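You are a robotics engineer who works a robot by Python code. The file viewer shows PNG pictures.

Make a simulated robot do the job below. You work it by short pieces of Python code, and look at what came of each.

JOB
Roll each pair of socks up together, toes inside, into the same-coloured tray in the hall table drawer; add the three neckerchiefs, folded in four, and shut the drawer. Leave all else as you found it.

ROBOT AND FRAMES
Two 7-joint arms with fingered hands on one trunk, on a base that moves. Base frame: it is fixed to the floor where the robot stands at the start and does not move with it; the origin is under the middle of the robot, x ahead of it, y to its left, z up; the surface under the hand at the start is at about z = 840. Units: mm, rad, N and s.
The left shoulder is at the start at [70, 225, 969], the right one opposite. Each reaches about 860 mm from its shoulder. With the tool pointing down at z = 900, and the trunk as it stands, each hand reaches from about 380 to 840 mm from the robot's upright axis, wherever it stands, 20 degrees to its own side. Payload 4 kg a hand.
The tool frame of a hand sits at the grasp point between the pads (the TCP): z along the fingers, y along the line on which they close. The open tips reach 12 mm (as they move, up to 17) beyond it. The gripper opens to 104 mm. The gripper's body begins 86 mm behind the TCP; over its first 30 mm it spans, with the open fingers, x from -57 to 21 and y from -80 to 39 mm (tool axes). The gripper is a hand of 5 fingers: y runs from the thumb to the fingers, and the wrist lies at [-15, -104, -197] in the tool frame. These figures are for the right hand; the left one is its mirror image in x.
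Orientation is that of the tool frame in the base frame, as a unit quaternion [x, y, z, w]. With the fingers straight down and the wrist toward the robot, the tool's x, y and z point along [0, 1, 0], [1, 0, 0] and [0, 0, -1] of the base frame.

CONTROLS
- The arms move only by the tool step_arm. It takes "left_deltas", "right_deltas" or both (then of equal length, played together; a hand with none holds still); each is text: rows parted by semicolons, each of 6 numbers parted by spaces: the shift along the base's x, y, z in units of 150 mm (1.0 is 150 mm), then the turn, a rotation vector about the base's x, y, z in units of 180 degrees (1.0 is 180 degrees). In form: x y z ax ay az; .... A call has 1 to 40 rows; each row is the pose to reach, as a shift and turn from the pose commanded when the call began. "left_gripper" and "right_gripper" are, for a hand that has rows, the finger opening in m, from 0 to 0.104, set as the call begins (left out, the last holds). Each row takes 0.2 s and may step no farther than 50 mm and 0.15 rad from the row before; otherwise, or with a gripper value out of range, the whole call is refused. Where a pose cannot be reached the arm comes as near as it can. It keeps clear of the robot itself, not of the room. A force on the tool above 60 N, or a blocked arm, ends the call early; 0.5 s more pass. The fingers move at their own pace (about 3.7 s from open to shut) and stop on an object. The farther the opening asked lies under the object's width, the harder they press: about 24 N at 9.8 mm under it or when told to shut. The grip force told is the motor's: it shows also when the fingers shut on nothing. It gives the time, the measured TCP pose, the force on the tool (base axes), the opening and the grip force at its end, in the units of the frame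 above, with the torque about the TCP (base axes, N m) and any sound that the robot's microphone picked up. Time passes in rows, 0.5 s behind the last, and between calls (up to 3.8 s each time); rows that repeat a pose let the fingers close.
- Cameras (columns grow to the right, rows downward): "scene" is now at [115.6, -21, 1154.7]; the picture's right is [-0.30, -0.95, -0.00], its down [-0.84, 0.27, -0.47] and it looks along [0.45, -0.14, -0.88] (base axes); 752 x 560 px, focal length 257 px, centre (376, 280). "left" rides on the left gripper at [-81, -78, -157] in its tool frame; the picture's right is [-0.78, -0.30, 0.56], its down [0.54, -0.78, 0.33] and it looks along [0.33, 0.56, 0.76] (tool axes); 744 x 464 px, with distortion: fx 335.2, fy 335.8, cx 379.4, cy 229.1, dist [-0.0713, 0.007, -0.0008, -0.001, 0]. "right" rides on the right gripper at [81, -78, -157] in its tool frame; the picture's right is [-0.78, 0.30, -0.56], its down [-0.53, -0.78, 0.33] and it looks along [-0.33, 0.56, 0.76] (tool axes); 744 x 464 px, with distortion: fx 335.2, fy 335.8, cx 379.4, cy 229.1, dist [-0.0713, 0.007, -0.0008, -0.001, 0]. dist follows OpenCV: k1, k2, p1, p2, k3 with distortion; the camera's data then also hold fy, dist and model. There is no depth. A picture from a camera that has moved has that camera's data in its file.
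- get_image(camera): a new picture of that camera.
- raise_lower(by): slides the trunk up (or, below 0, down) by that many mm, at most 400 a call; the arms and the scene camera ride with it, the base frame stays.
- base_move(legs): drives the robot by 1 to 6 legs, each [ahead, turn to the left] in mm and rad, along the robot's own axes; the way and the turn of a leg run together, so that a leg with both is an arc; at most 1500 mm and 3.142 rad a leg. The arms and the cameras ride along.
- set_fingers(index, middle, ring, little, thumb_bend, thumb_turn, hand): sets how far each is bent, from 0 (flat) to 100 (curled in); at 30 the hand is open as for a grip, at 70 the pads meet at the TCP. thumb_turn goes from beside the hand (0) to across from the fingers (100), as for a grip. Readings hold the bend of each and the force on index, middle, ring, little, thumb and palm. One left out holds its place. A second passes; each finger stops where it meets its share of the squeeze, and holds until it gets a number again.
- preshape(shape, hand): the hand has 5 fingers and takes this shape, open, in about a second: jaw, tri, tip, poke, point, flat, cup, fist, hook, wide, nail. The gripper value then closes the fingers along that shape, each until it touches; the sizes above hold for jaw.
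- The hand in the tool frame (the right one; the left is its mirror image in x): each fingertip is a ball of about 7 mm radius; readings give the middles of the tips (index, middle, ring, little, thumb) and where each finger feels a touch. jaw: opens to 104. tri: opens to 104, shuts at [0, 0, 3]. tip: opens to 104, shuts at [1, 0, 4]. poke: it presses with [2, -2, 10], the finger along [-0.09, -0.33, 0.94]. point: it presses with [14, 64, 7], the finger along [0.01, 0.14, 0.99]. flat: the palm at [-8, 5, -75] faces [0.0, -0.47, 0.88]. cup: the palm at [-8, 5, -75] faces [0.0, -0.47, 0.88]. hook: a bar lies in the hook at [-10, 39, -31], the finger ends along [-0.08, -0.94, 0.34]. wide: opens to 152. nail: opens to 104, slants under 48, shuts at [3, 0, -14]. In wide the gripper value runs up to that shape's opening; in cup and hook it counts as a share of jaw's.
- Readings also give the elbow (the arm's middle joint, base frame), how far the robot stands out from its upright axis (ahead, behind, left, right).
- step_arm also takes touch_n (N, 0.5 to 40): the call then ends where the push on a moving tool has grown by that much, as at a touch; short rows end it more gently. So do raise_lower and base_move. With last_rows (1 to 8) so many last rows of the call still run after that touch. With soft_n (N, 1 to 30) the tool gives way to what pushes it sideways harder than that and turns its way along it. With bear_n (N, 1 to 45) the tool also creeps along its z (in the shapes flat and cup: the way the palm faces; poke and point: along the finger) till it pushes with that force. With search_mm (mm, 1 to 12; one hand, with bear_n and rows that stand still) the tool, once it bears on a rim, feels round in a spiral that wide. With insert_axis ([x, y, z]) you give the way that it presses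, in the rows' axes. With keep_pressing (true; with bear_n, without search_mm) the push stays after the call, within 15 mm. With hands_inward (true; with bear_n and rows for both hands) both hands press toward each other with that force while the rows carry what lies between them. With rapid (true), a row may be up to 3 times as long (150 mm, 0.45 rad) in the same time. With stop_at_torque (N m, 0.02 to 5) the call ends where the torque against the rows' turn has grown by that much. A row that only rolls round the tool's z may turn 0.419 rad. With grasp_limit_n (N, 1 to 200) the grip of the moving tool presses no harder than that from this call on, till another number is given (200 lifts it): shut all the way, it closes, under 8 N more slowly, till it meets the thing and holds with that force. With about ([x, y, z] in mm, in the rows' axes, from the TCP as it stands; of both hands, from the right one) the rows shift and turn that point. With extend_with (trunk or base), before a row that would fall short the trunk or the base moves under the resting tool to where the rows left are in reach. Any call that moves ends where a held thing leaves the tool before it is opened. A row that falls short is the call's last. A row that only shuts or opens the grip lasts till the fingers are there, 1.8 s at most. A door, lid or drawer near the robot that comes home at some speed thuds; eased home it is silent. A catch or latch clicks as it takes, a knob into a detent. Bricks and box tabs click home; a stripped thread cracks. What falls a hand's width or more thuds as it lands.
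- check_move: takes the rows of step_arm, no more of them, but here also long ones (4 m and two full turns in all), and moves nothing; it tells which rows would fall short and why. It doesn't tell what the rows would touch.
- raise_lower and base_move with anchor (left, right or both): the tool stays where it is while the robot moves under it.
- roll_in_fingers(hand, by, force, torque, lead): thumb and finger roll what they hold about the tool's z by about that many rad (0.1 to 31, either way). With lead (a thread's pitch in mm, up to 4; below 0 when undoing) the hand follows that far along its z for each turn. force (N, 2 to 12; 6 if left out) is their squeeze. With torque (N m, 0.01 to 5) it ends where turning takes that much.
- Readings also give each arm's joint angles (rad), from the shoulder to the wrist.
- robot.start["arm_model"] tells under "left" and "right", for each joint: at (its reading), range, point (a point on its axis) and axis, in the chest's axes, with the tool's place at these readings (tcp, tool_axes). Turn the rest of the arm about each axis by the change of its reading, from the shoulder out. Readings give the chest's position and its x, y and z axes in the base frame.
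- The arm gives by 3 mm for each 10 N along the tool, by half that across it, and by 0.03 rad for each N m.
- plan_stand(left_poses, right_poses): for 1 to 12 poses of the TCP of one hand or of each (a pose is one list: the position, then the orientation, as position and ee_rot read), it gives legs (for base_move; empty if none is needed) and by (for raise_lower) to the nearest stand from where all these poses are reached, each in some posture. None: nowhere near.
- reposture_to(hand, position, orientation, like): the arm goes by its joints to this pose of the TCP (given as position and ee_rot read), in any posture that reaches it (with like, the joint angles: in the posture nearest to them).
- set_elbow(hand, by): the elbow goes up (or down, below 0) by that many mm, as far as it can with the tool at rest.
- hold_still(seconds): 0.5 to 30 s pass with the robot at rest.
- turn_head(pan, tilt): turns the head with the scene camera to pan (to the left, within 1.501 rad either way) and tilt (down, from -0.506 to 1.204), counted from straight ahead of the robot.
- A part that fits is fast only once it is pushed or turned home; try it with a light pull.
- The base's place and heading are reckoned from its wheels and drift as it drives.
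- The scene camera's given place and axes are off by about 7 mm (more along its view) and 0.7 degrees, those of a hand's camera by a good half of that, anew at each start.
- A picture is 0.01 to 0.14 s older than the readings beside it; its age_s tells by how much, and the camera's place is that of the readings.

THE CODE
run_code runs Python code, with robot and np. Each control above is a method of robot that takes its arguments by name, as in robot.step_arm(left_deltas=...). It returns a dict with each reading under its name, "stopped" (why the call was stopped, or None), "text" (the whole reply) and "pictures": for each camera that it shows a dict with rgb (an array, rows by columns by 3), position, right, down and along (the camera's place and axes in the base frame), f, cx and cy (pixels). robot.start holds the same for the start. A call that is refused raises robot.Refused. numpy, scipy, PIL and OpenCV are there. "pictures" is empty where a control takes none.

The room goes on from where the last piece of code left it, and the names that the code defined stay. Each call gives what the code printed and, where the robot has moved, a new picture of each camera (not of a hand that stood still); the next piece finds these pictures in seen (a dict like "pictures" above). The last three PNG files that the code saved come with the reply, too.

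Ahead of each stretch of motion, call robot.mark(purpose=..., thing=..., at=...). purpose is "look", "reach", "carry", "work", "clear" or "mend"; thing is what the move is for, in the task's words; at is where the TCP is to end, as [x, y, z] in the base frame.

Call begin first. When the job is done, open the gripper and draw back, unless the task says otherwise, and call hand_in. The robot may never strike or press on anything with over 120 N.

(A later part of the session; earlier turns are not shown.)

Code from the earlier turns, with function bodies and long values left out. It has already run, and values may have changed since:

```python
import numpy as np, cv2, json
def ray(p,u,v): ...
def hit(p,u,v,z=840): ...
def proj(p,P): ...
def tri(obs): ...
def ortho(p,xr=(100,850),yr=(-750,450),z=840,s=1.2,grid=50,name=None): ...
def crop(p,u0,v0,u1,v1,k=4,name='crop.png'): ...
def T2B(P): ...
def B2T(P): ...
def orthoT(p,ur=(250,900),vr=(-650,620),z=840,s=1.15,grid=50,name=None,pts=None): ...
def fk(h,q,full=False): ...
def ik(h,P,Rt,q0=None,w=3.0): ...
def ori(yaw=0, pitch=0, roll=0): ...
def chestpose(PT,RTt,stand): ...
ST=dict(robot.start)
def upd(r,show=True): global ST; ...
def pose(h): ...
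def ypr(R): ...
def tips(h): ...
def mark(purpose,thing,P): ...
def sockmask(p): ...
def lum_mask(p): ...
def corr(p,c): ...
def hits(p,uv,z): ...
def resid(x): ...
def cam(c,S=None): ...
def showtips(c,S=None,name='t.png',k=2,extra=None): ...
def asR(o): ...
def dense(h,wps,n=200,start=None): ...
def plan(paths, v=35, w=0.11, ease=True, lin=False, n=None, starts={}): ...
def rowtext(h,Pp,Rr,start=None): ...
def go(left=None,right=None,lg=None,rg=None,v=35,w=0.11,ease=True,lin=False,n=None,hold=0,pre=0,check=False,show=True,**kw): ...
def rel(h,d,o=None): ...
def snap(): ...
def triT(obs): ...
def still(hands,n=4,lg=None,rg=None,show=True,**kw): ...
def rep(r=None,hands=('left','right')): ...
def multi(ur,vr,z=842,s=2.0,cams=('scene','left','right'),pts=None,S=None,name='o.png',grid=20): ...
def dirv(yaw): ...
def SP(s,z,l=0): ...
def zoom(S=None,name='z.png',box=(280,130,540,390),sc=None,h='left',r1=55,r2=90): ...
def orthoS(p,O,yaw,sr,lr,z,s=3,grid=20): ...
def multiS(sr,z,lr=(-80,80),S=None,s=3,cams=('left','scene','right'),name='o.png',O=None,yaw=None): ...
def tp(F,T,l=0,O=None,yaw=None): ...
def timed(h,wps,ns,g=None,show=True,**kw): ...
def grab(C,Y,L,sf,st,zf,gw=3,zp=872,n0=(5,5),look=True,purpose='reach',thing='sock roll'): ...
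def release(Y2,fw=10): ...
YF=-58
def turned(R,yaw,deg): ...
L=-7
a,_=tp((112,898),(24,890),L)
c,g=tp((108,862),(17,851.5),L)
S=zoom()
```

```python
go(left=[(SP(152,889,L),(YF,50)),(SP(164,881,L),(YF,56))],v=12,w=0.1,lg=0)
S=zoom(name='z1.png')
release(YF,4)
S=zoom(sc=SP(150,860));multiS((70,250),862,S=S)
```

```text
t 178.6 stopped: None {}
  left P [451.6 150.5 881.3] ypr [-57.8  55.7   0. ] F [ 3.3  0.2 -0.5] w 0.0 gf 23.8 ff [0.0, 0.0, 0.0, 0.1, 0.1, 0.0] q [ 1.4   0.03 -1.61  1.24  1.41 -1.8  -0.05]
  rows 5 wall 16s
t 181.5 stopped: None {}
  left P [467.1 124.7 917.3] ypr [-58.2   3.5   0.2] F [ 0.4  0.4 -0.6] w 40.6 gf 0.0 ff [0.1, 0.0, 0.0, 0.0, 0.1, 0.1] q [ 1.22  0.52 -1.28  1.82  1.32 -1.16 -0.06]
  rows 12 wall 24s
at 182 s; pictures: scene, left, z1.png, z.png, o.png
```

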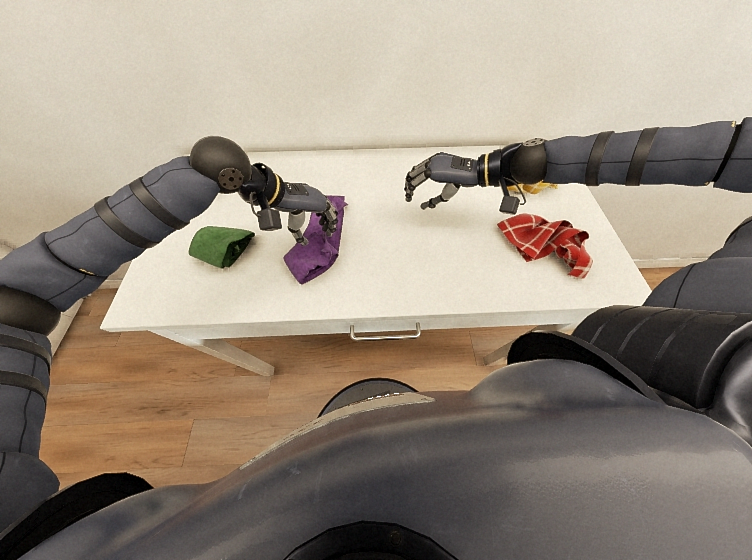

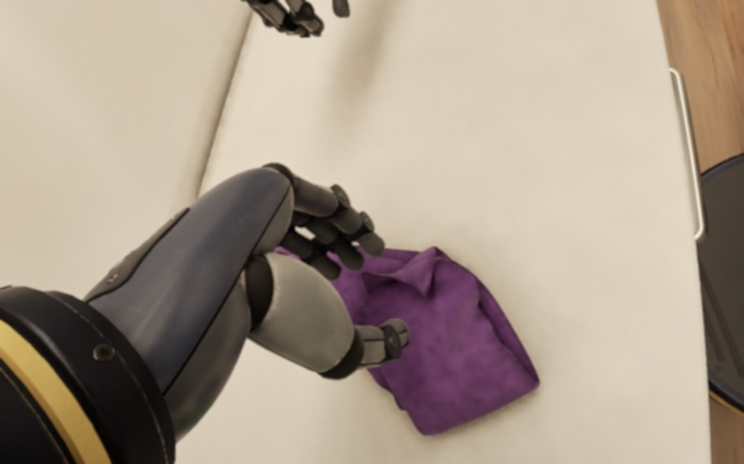

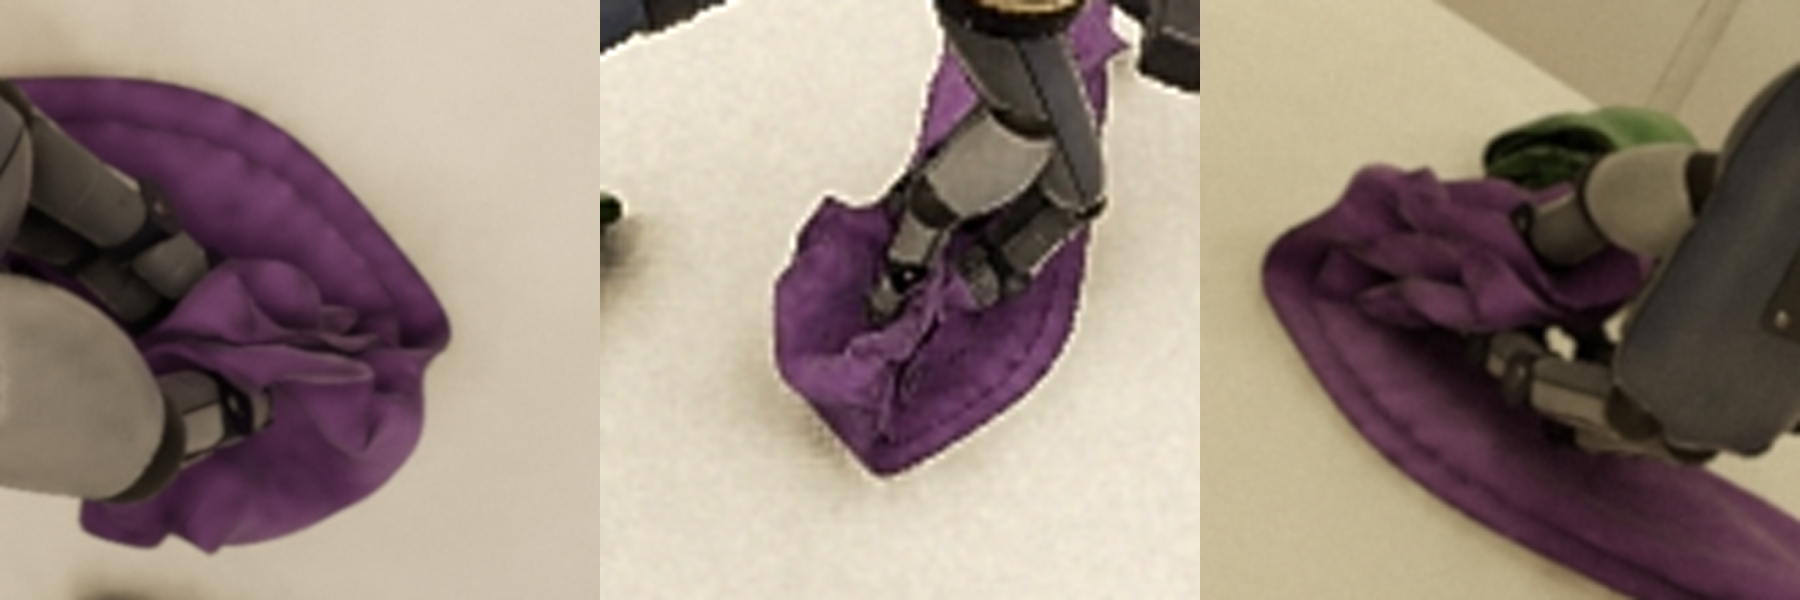

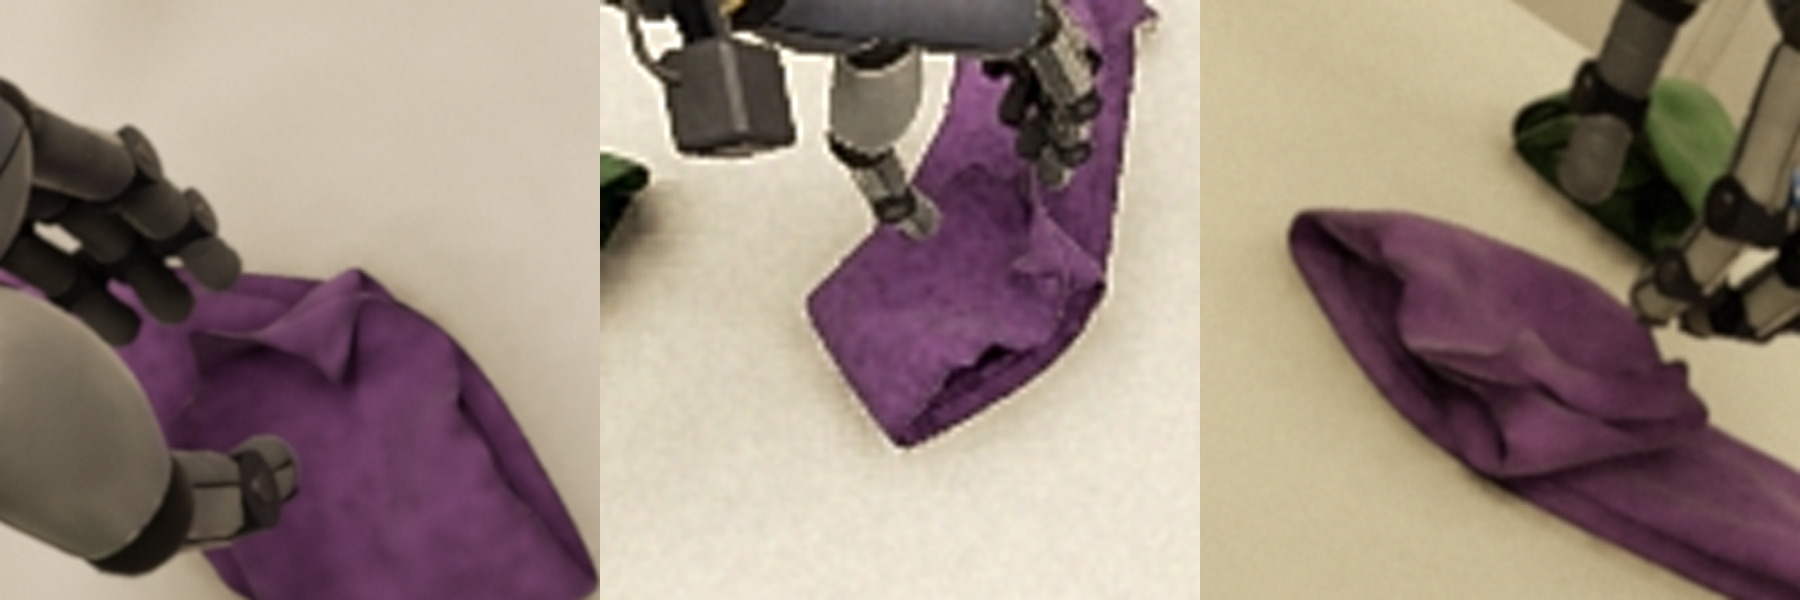

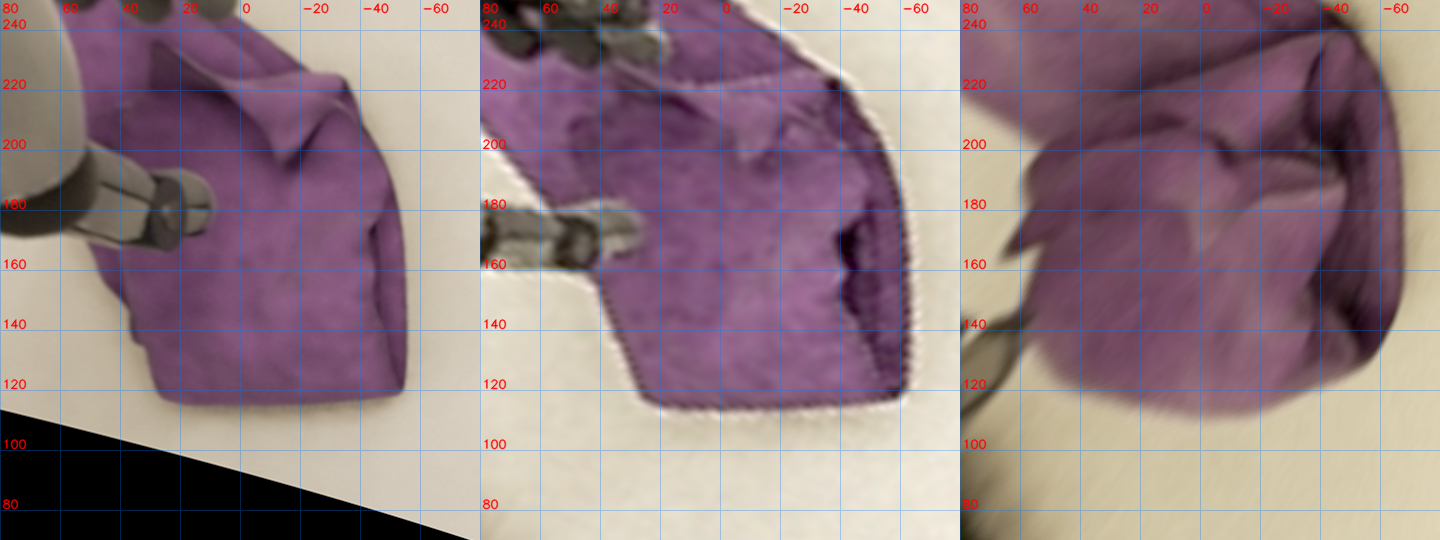

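```python
L=-8
a,_=tp((240,895),(122,905),L);b,_=tp((238,862),(121,886),L);c,g=tp((221,862),(102,853),L);print(g)
mark('reach','purple sock roll',c[0])
timed('left',[a,b,c],[9,4,4],g=104)
S=zoom(sc=SP(165,860),name='z1.png')
mark('work','roll the purple socks',SP(180,885,L))
timed('left',[tp((200,862),(108,855),L)[0],tp((180,862),(114,866),L)[0],tp((172,863),(124,882),L)[0]],[5,5,3],g=36)
S=zoom(sc=SP(160,860))
```

```text
104.33985084622823
t 185.5 stopped: None {}
  left P [448.7 152.8 860.9] ypr [-57.8  -4.5  -0.1] F [-1.3 -0.8  1.5] w 97.1 gf 0.0 ff [0.1, 0.1, 0.0, 0.0, 0.0, 0.0] q [ 1.04  0.69 -1.29  1.89  1.3  -0.91 -0.19]
  rows 17 wall 15s
t 188.6 stopped: None {}
  left P [443.  161.6 875.3] ypr [-57.9  22.2  -0.2] F [0.7 0.2 0.3] w 34.7 gf 0.0 ff [0.1, 0.0, 0.0, 0.0, 0.0, 0.0] q [ 1.26  0.46 -1.4   1.74  1.32 -1.38 -0.03]
  rows 13 wall 30s
at 189 s; pictures: scene, left, z1.png, z.png
```

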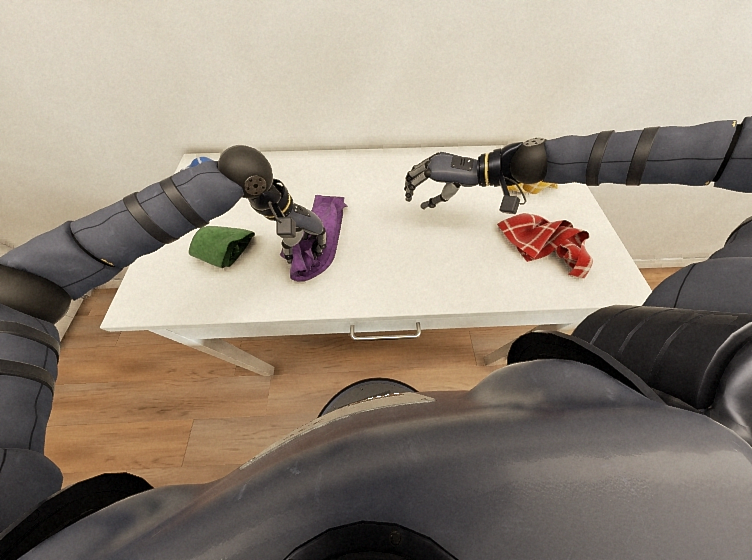

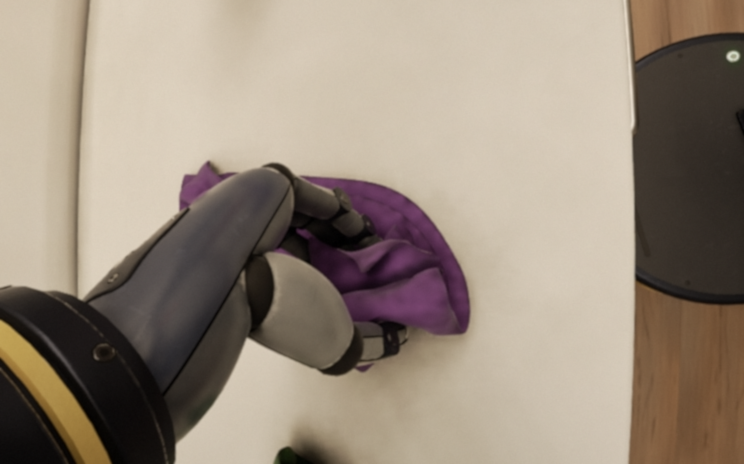

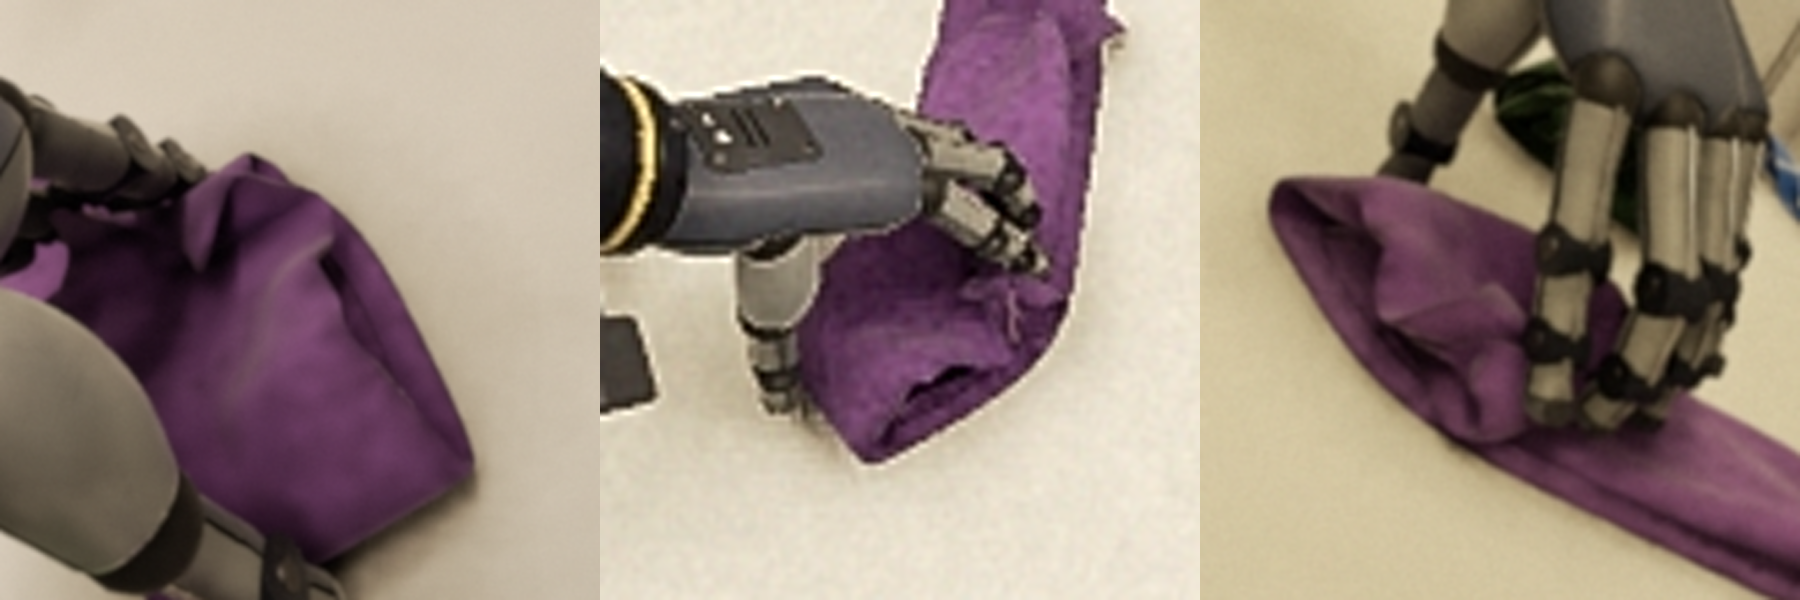

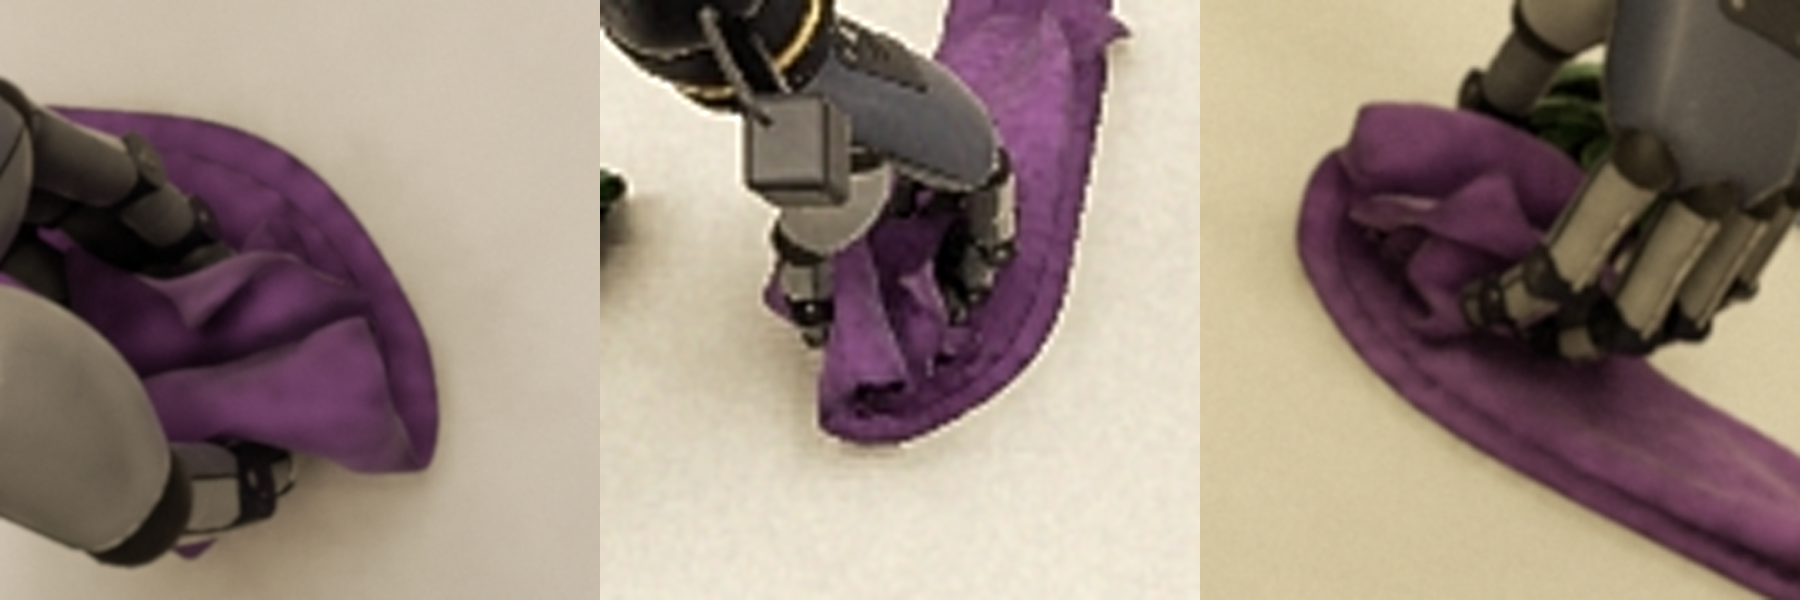

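```python
timed('left',[(SP(153,877,L),(YF,28)),(SP(164,886,L+1),(YF+3,42)),(SP(180,886,L+4),(YF+8,58))],[4,3,4],g=12)
S=zoom(name='z1.png')
release(YF+8,0)
S=zoom(sc=SP(170,860));multi((390,590),(50,250),z=862,s=3,S=S)
```

```text
t 191.7 stopped: None {}
  left P [462.  137.4 886.3] ypr [-50.5  57.6  -0.4] F [ 4.   0.4 -0.3] w 10.9 gf 0.6 ff [0.1, 0.1, 0.0, 0.0, 0.0, 0.0] q [ 1.39 -0.04 -1.58  1.08  1.42 -1.84 -0.01]
  rows 11 wall 36s
t 194.8 stopped: None {}
  left P [478.4 119.  917.6] ypr [-49.7   3.1   0.3] F [-0.   0.1 -0.3] w 39.4 gf 0.0 ff [0.0, 0.1, 0.0, 0.0, 0.0, 0.0] q [ 1.24  0.5  -1.32  1.82  1.22 -1.14  0.14]
  rows 12 wall 23s
at 195 s; pictures: scene, left, z1.png, z.png, o.png
```

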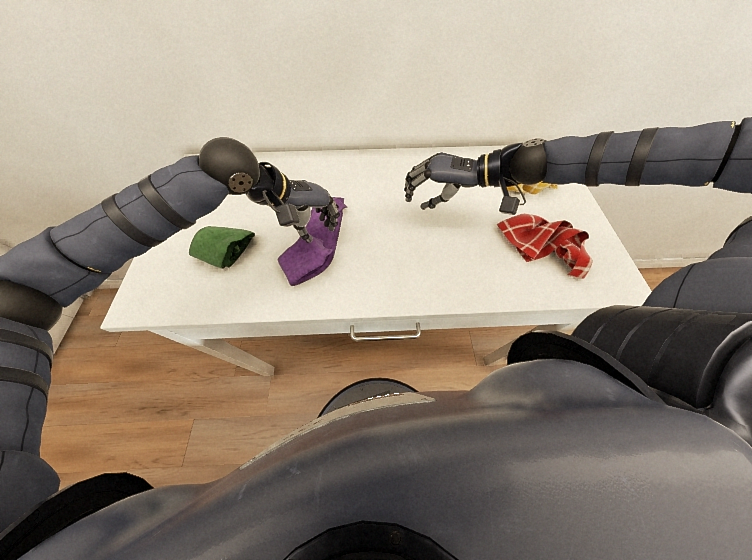

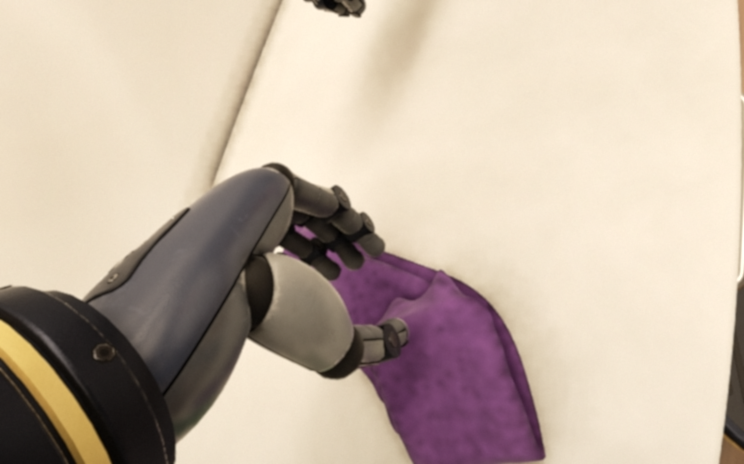

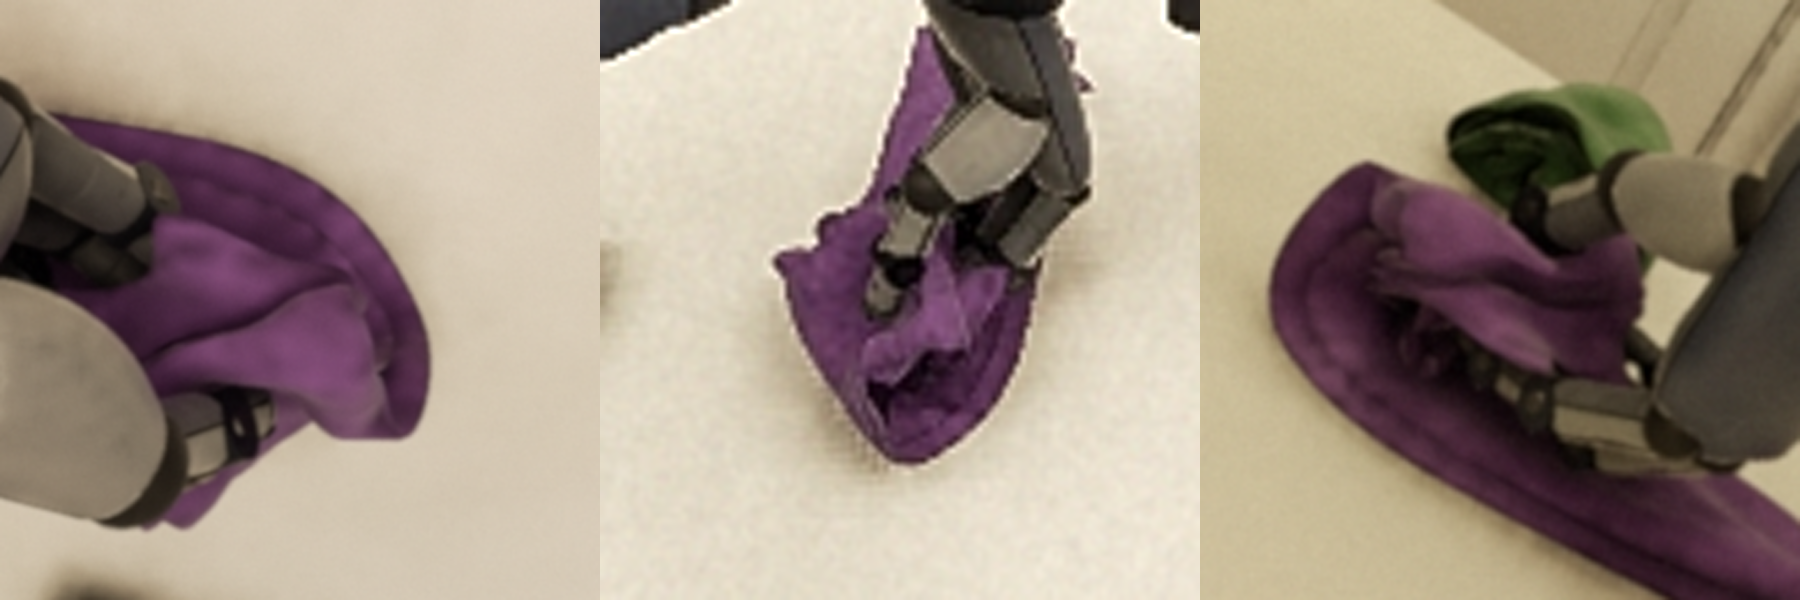

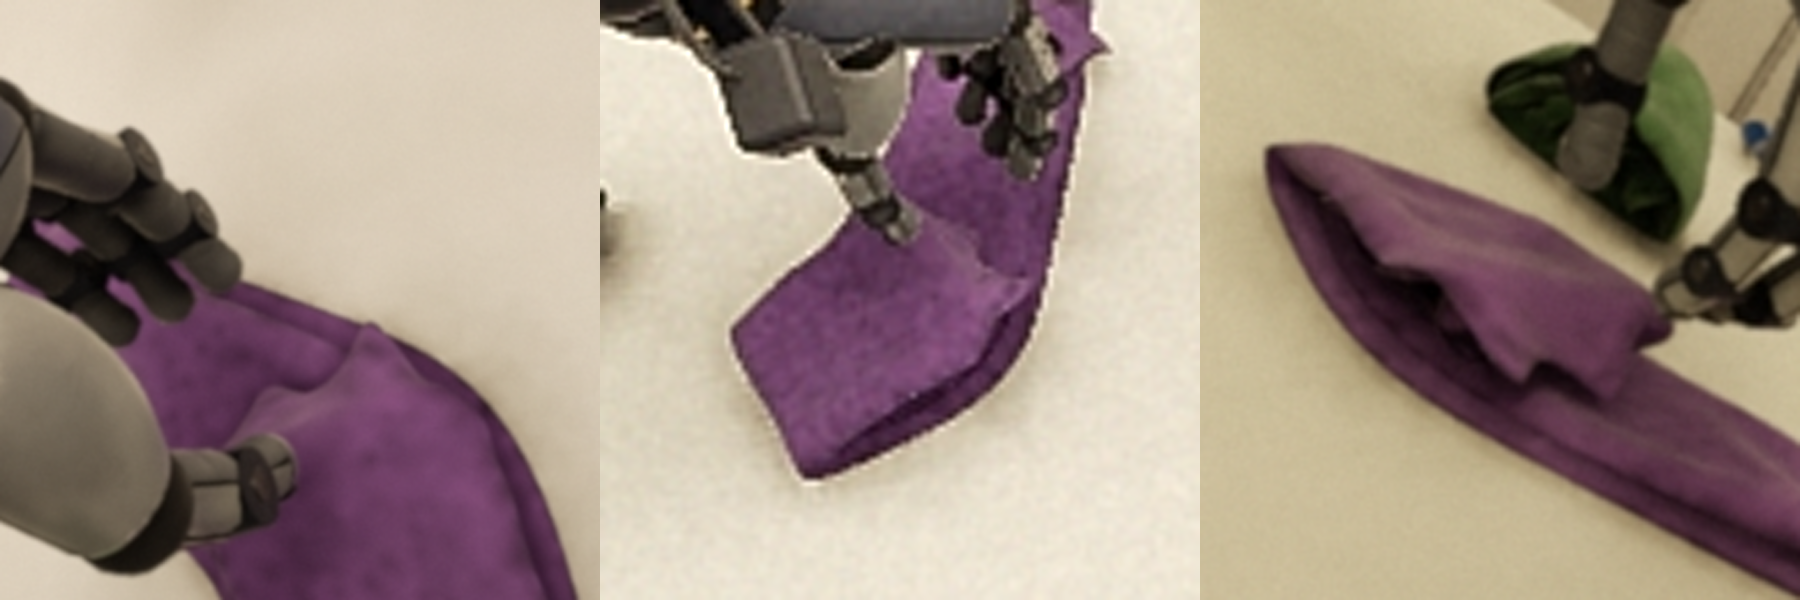

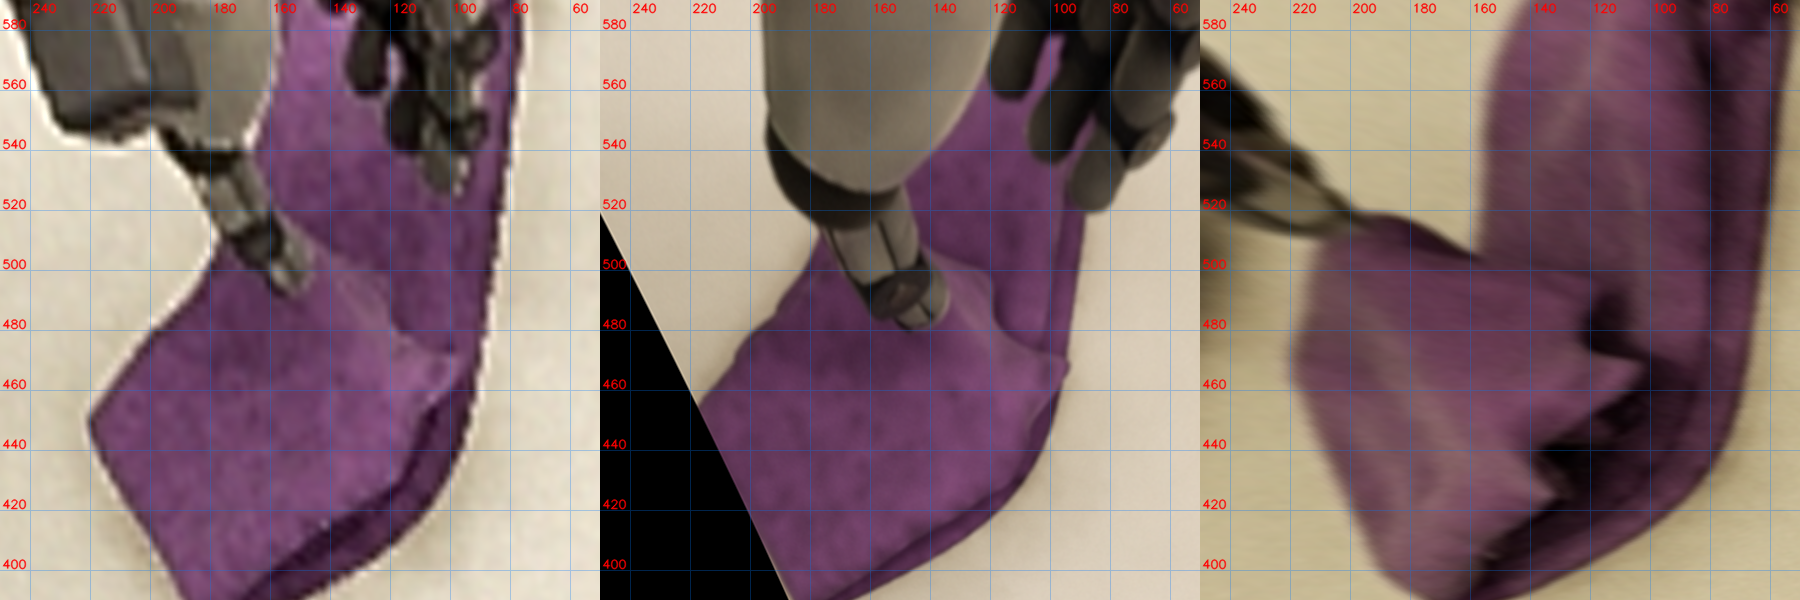

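```python
O=np.array([417,200,0.]);Y=-52;L=-12
a,_=tp((132,890),(58,912),L,O,Y);b,g=tp((128,861),(54,889),L,O,Y);print(b,g)
mark('reach','purple sock roll',b[0])
timed('left',[a,b],[5,4],g=g)
S=zoom(sc=O+60*dirv(Y)+[0,0,860],name='z1.png')
mark('work','roll the purple socks',tp((68,861),(51,889),L,O,Y)[0][0])
timed('left',[tp((100,860),(54,887),L,O,Y)[0],tp((70,860),(52,888),L,O,Y)[0]],[5,5],g=19)
S=zoom(sc=O+60*dirv(Y)+[0,0,860])
```

```text
(array([464.33163727, 119.92703599, 878.2735019 ]), (-52, np.float64(20.72555886556054))) 64.12016177940993
t 197.0 stopped: None {}
  left P [464.7 119.4 876.8] ypr [-52.3  21.2  -0.5] F [ 1.2 -0.3  1.8] w 62.8 gf 0.1 ff [0.1, 0.0, 0.0, 0.0, 0.0, 0.1] q [ 1.29  0.34 -1.43  1.64  1.29 -1.36  0.1 ]
  rows 9 wall 4s
t 199.5 stopped: None {}
  left P [446.  141.7 876.7] ypr [-51.9  57.1   0.1] F [ 4.4 -0.7  0.8] w 10.1 gf 0.5 ff [0.0, 0.1, 0.0, 0.0, 0.0, 0.0] q [ 1.38  0.   -1.6   1.2   1.41 -1.82  0.03]
  rows 10 wall 21s
at 200 s; pictures: scene, left, z1.png, z.png
```

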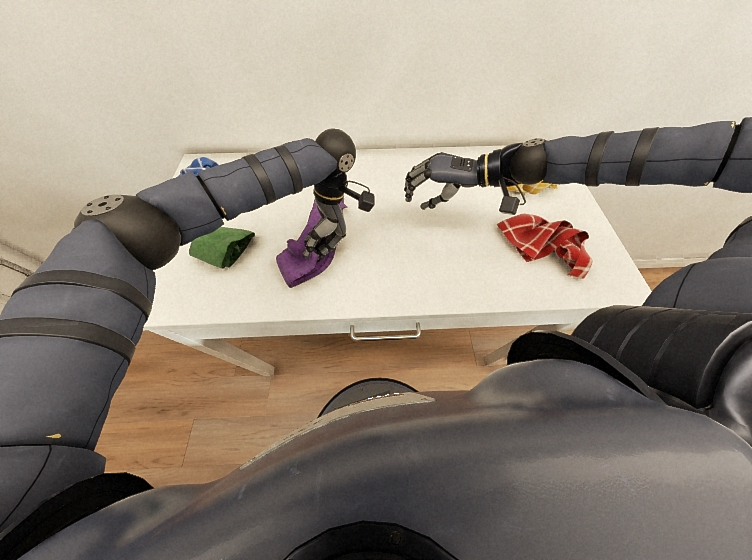

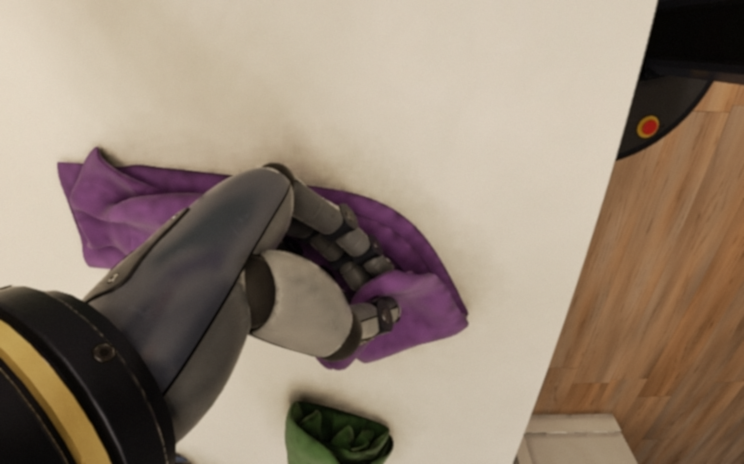

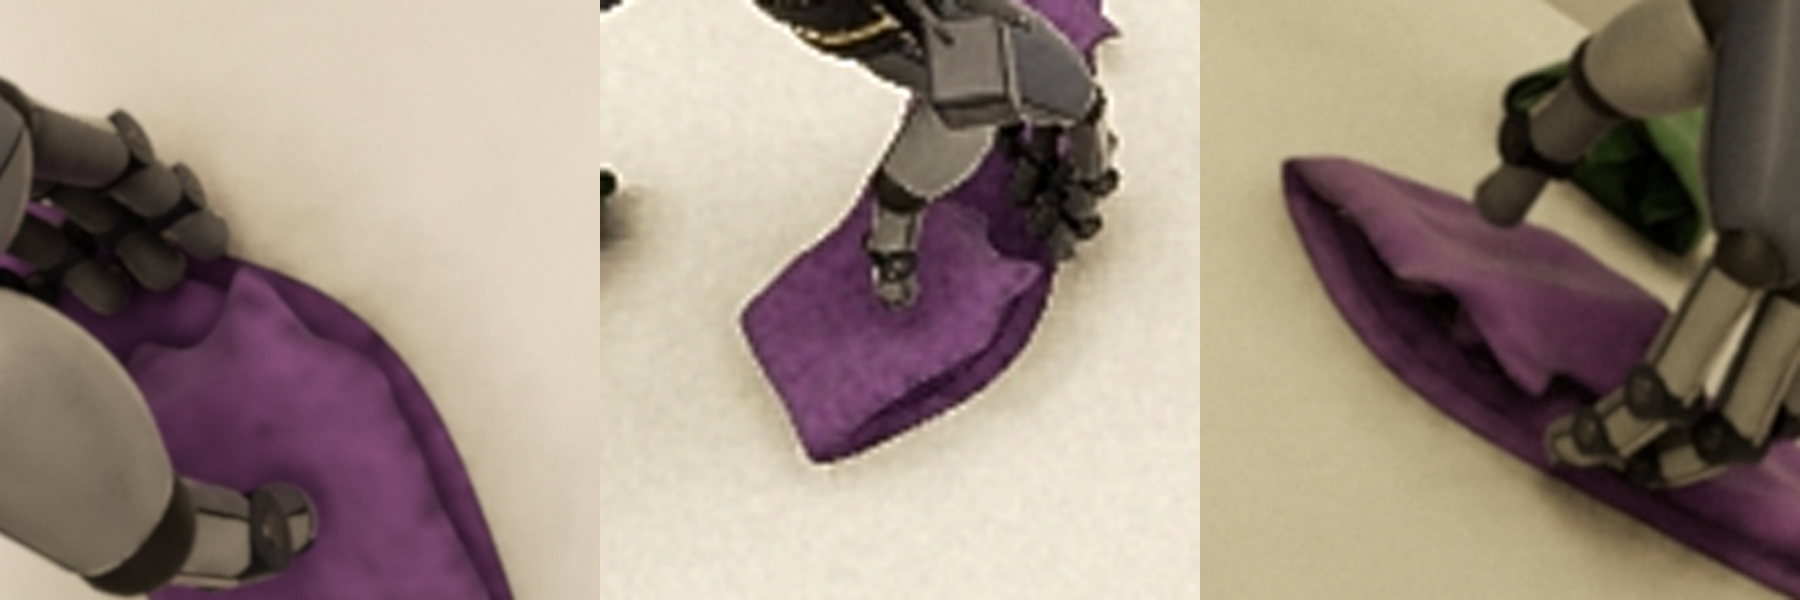

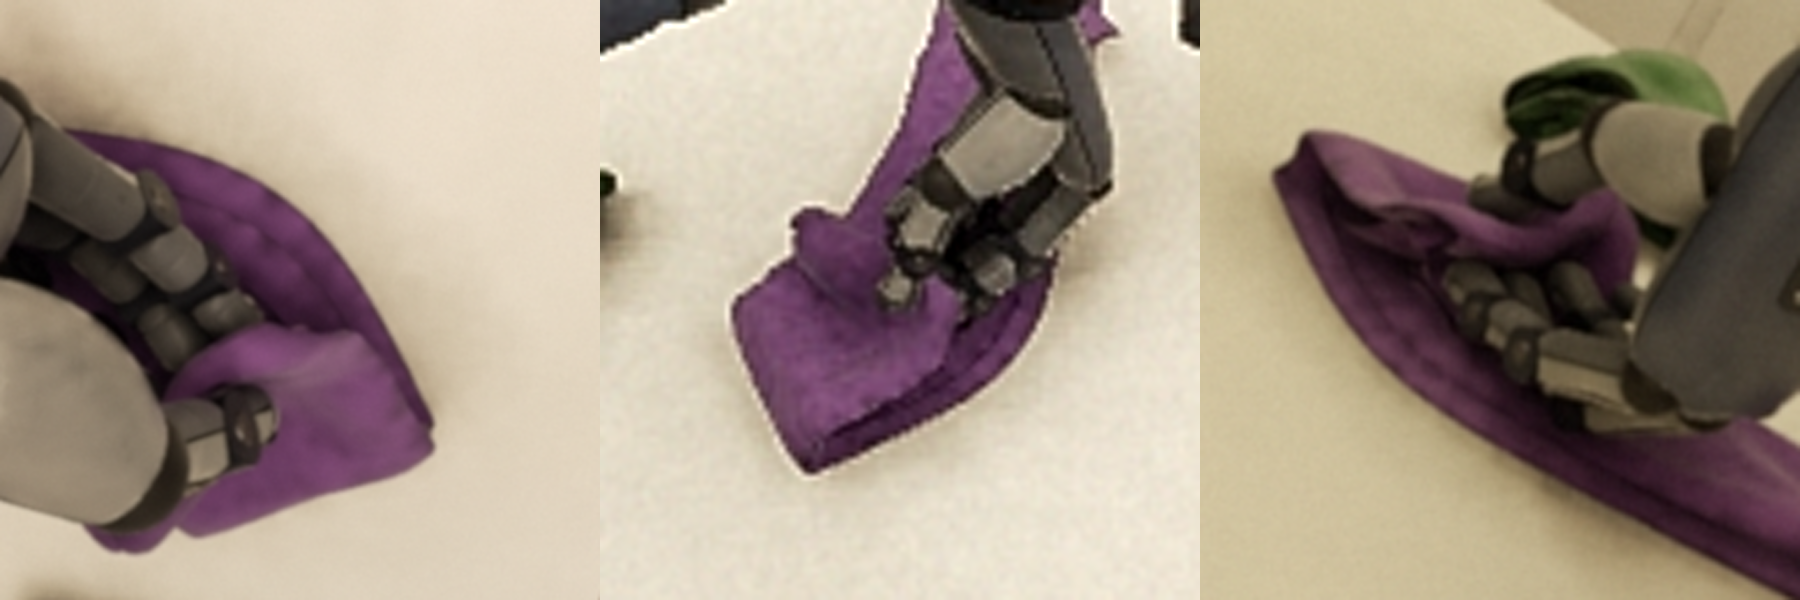

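```python
mark('clear','purple sock roll',tp((100,900),(30,905),L,O,Y)[0][0])
timed('left',[tp((84,859),(52,880),L,O,Y)[0],tp((112,862),(52,876),L,O,Y)[0],tp((105,905),(44,905),L,O,Y)[0]],[3,5,4],g=47)
S=zoom(sc=O+40*dirv(Y)+[0,0,860]);multiS((-40,140),860,S=S,O=O,yaw=Y)
```

```text
t 202.4 stopped: None {}
  left P [453.5 133.9 908.7] ypr [-51.9  -0.1  -0. ] F [ 0.7  1.2 -0.2] w 47.6 gf 0.0 ff [0.0, 0.1, 0.0, 0.1, 0.1, 0.1] q [ 1.19  0.62 -1.31  1.93  1.23 -1.06  0.1 ]
  rows 12 wall 23s
at 202 s; pictures: scene, left, z.png, o.png
```

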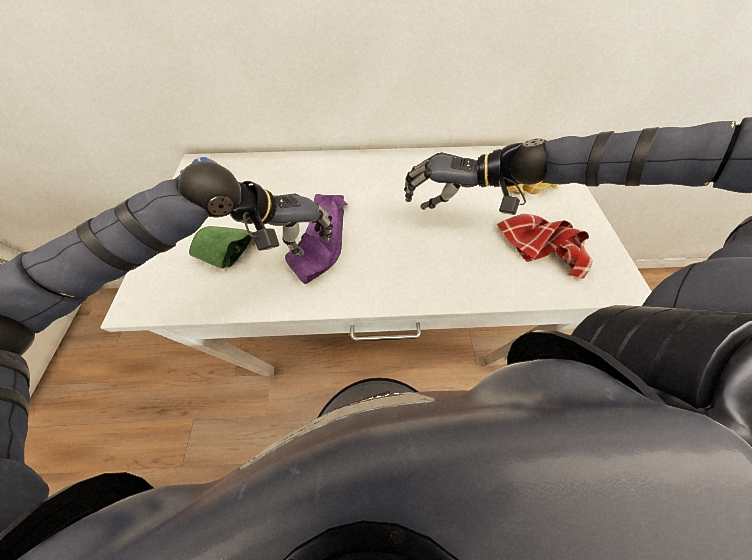

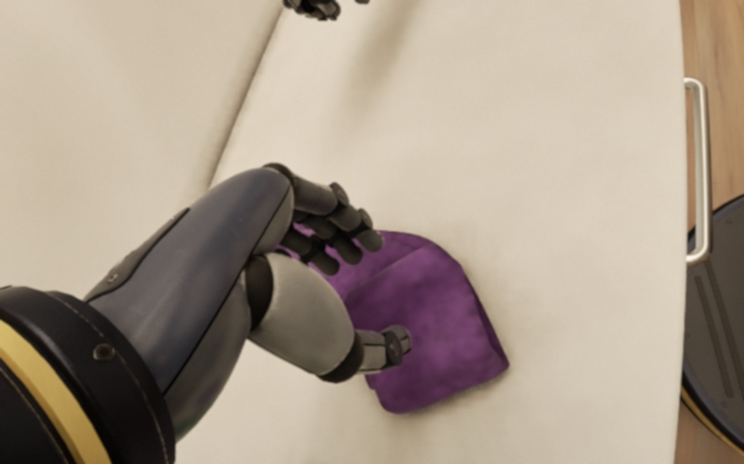

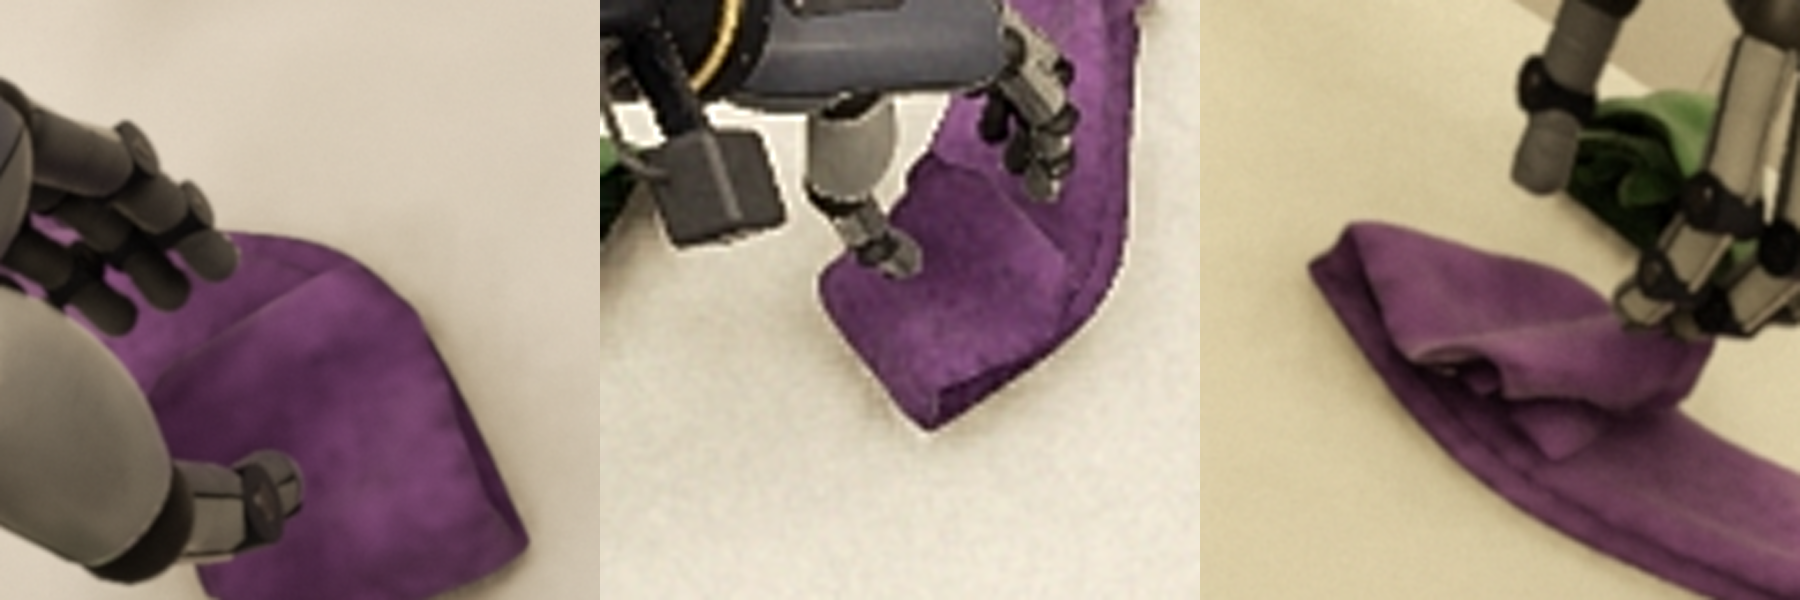

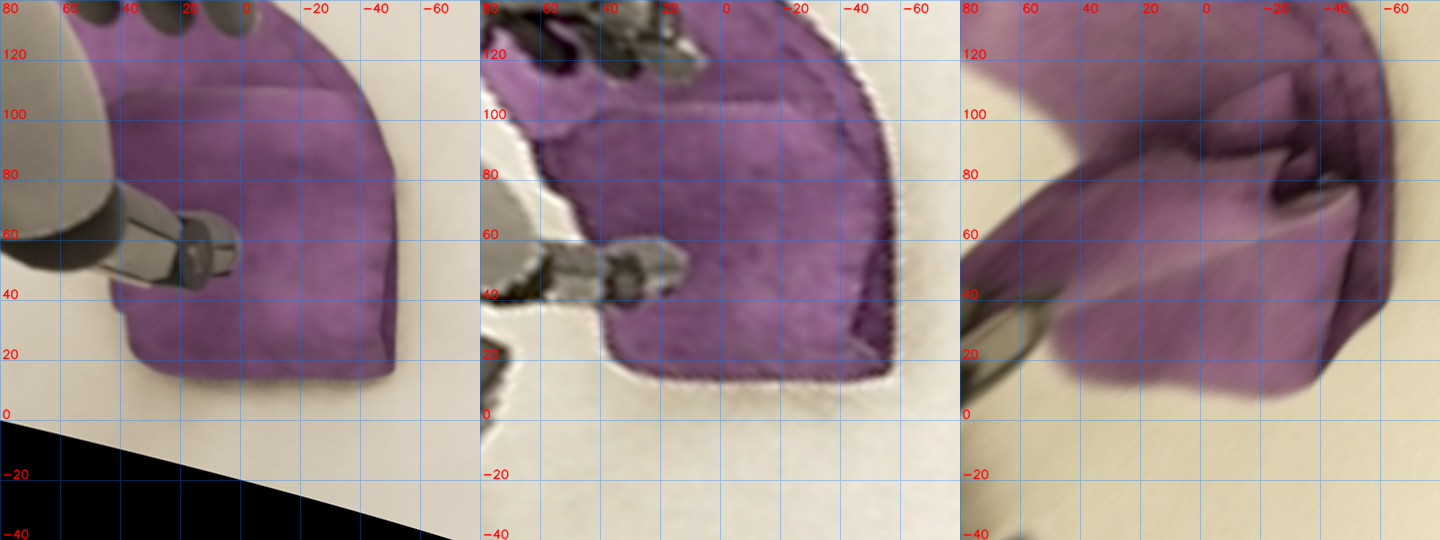

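```python
L=-9
a,_=tp((120,902),(4,892),L,O,Y);c,g=tp((119,861),(2,852),L,O,Y);print(g)
mark('reach','purple sock roll',c[0])
timed('left',[a,c],[8,4],g=g)
mark('work','roll the purple socks',O+dirv(Y)*75+[0,0,886])
timed('left',[tp((97,861),(8,855),L,O,Y)[0],tp((79,861),(16,867),L,O,Y)[0],tp((72,862),(27,882),L,O,Y)[0]],[5,5,3],g=30)
S=zoom(sc=O+50*dirv(Y)+[0,0,860])
```

```text
102.34564329364768
t 205.2 stopped: None {}
  left P [448.  147.4 859.7] ypr [-52.   -4.5   0.4] F [ 0.2 -0.   1.1] w 97.1 gf 0.0 ff [0.1, 0.0, 0.0, 0.0, 0.0, 0.0] q [ 1.05  0.7  -1.32  1.94  1.15 -0.89  0.02]
  rows 12 wall 4s
t 208.5 stopped: None {}
  left P [440.8 153.7 876. ] ypr [-51.8  24.2  -0.1] F [0.8 0.5 0.5] w 15.2 gf 0.5 ff [0.0, 0.0, 0.0, 0.1, 0.0, 0.0] q [ 1.3   0.43 -1.44  1.74  1.3  -1.4   0.12]
  rows 13 wall 37s
at 209 s; pictures: scene, left, z.png
```

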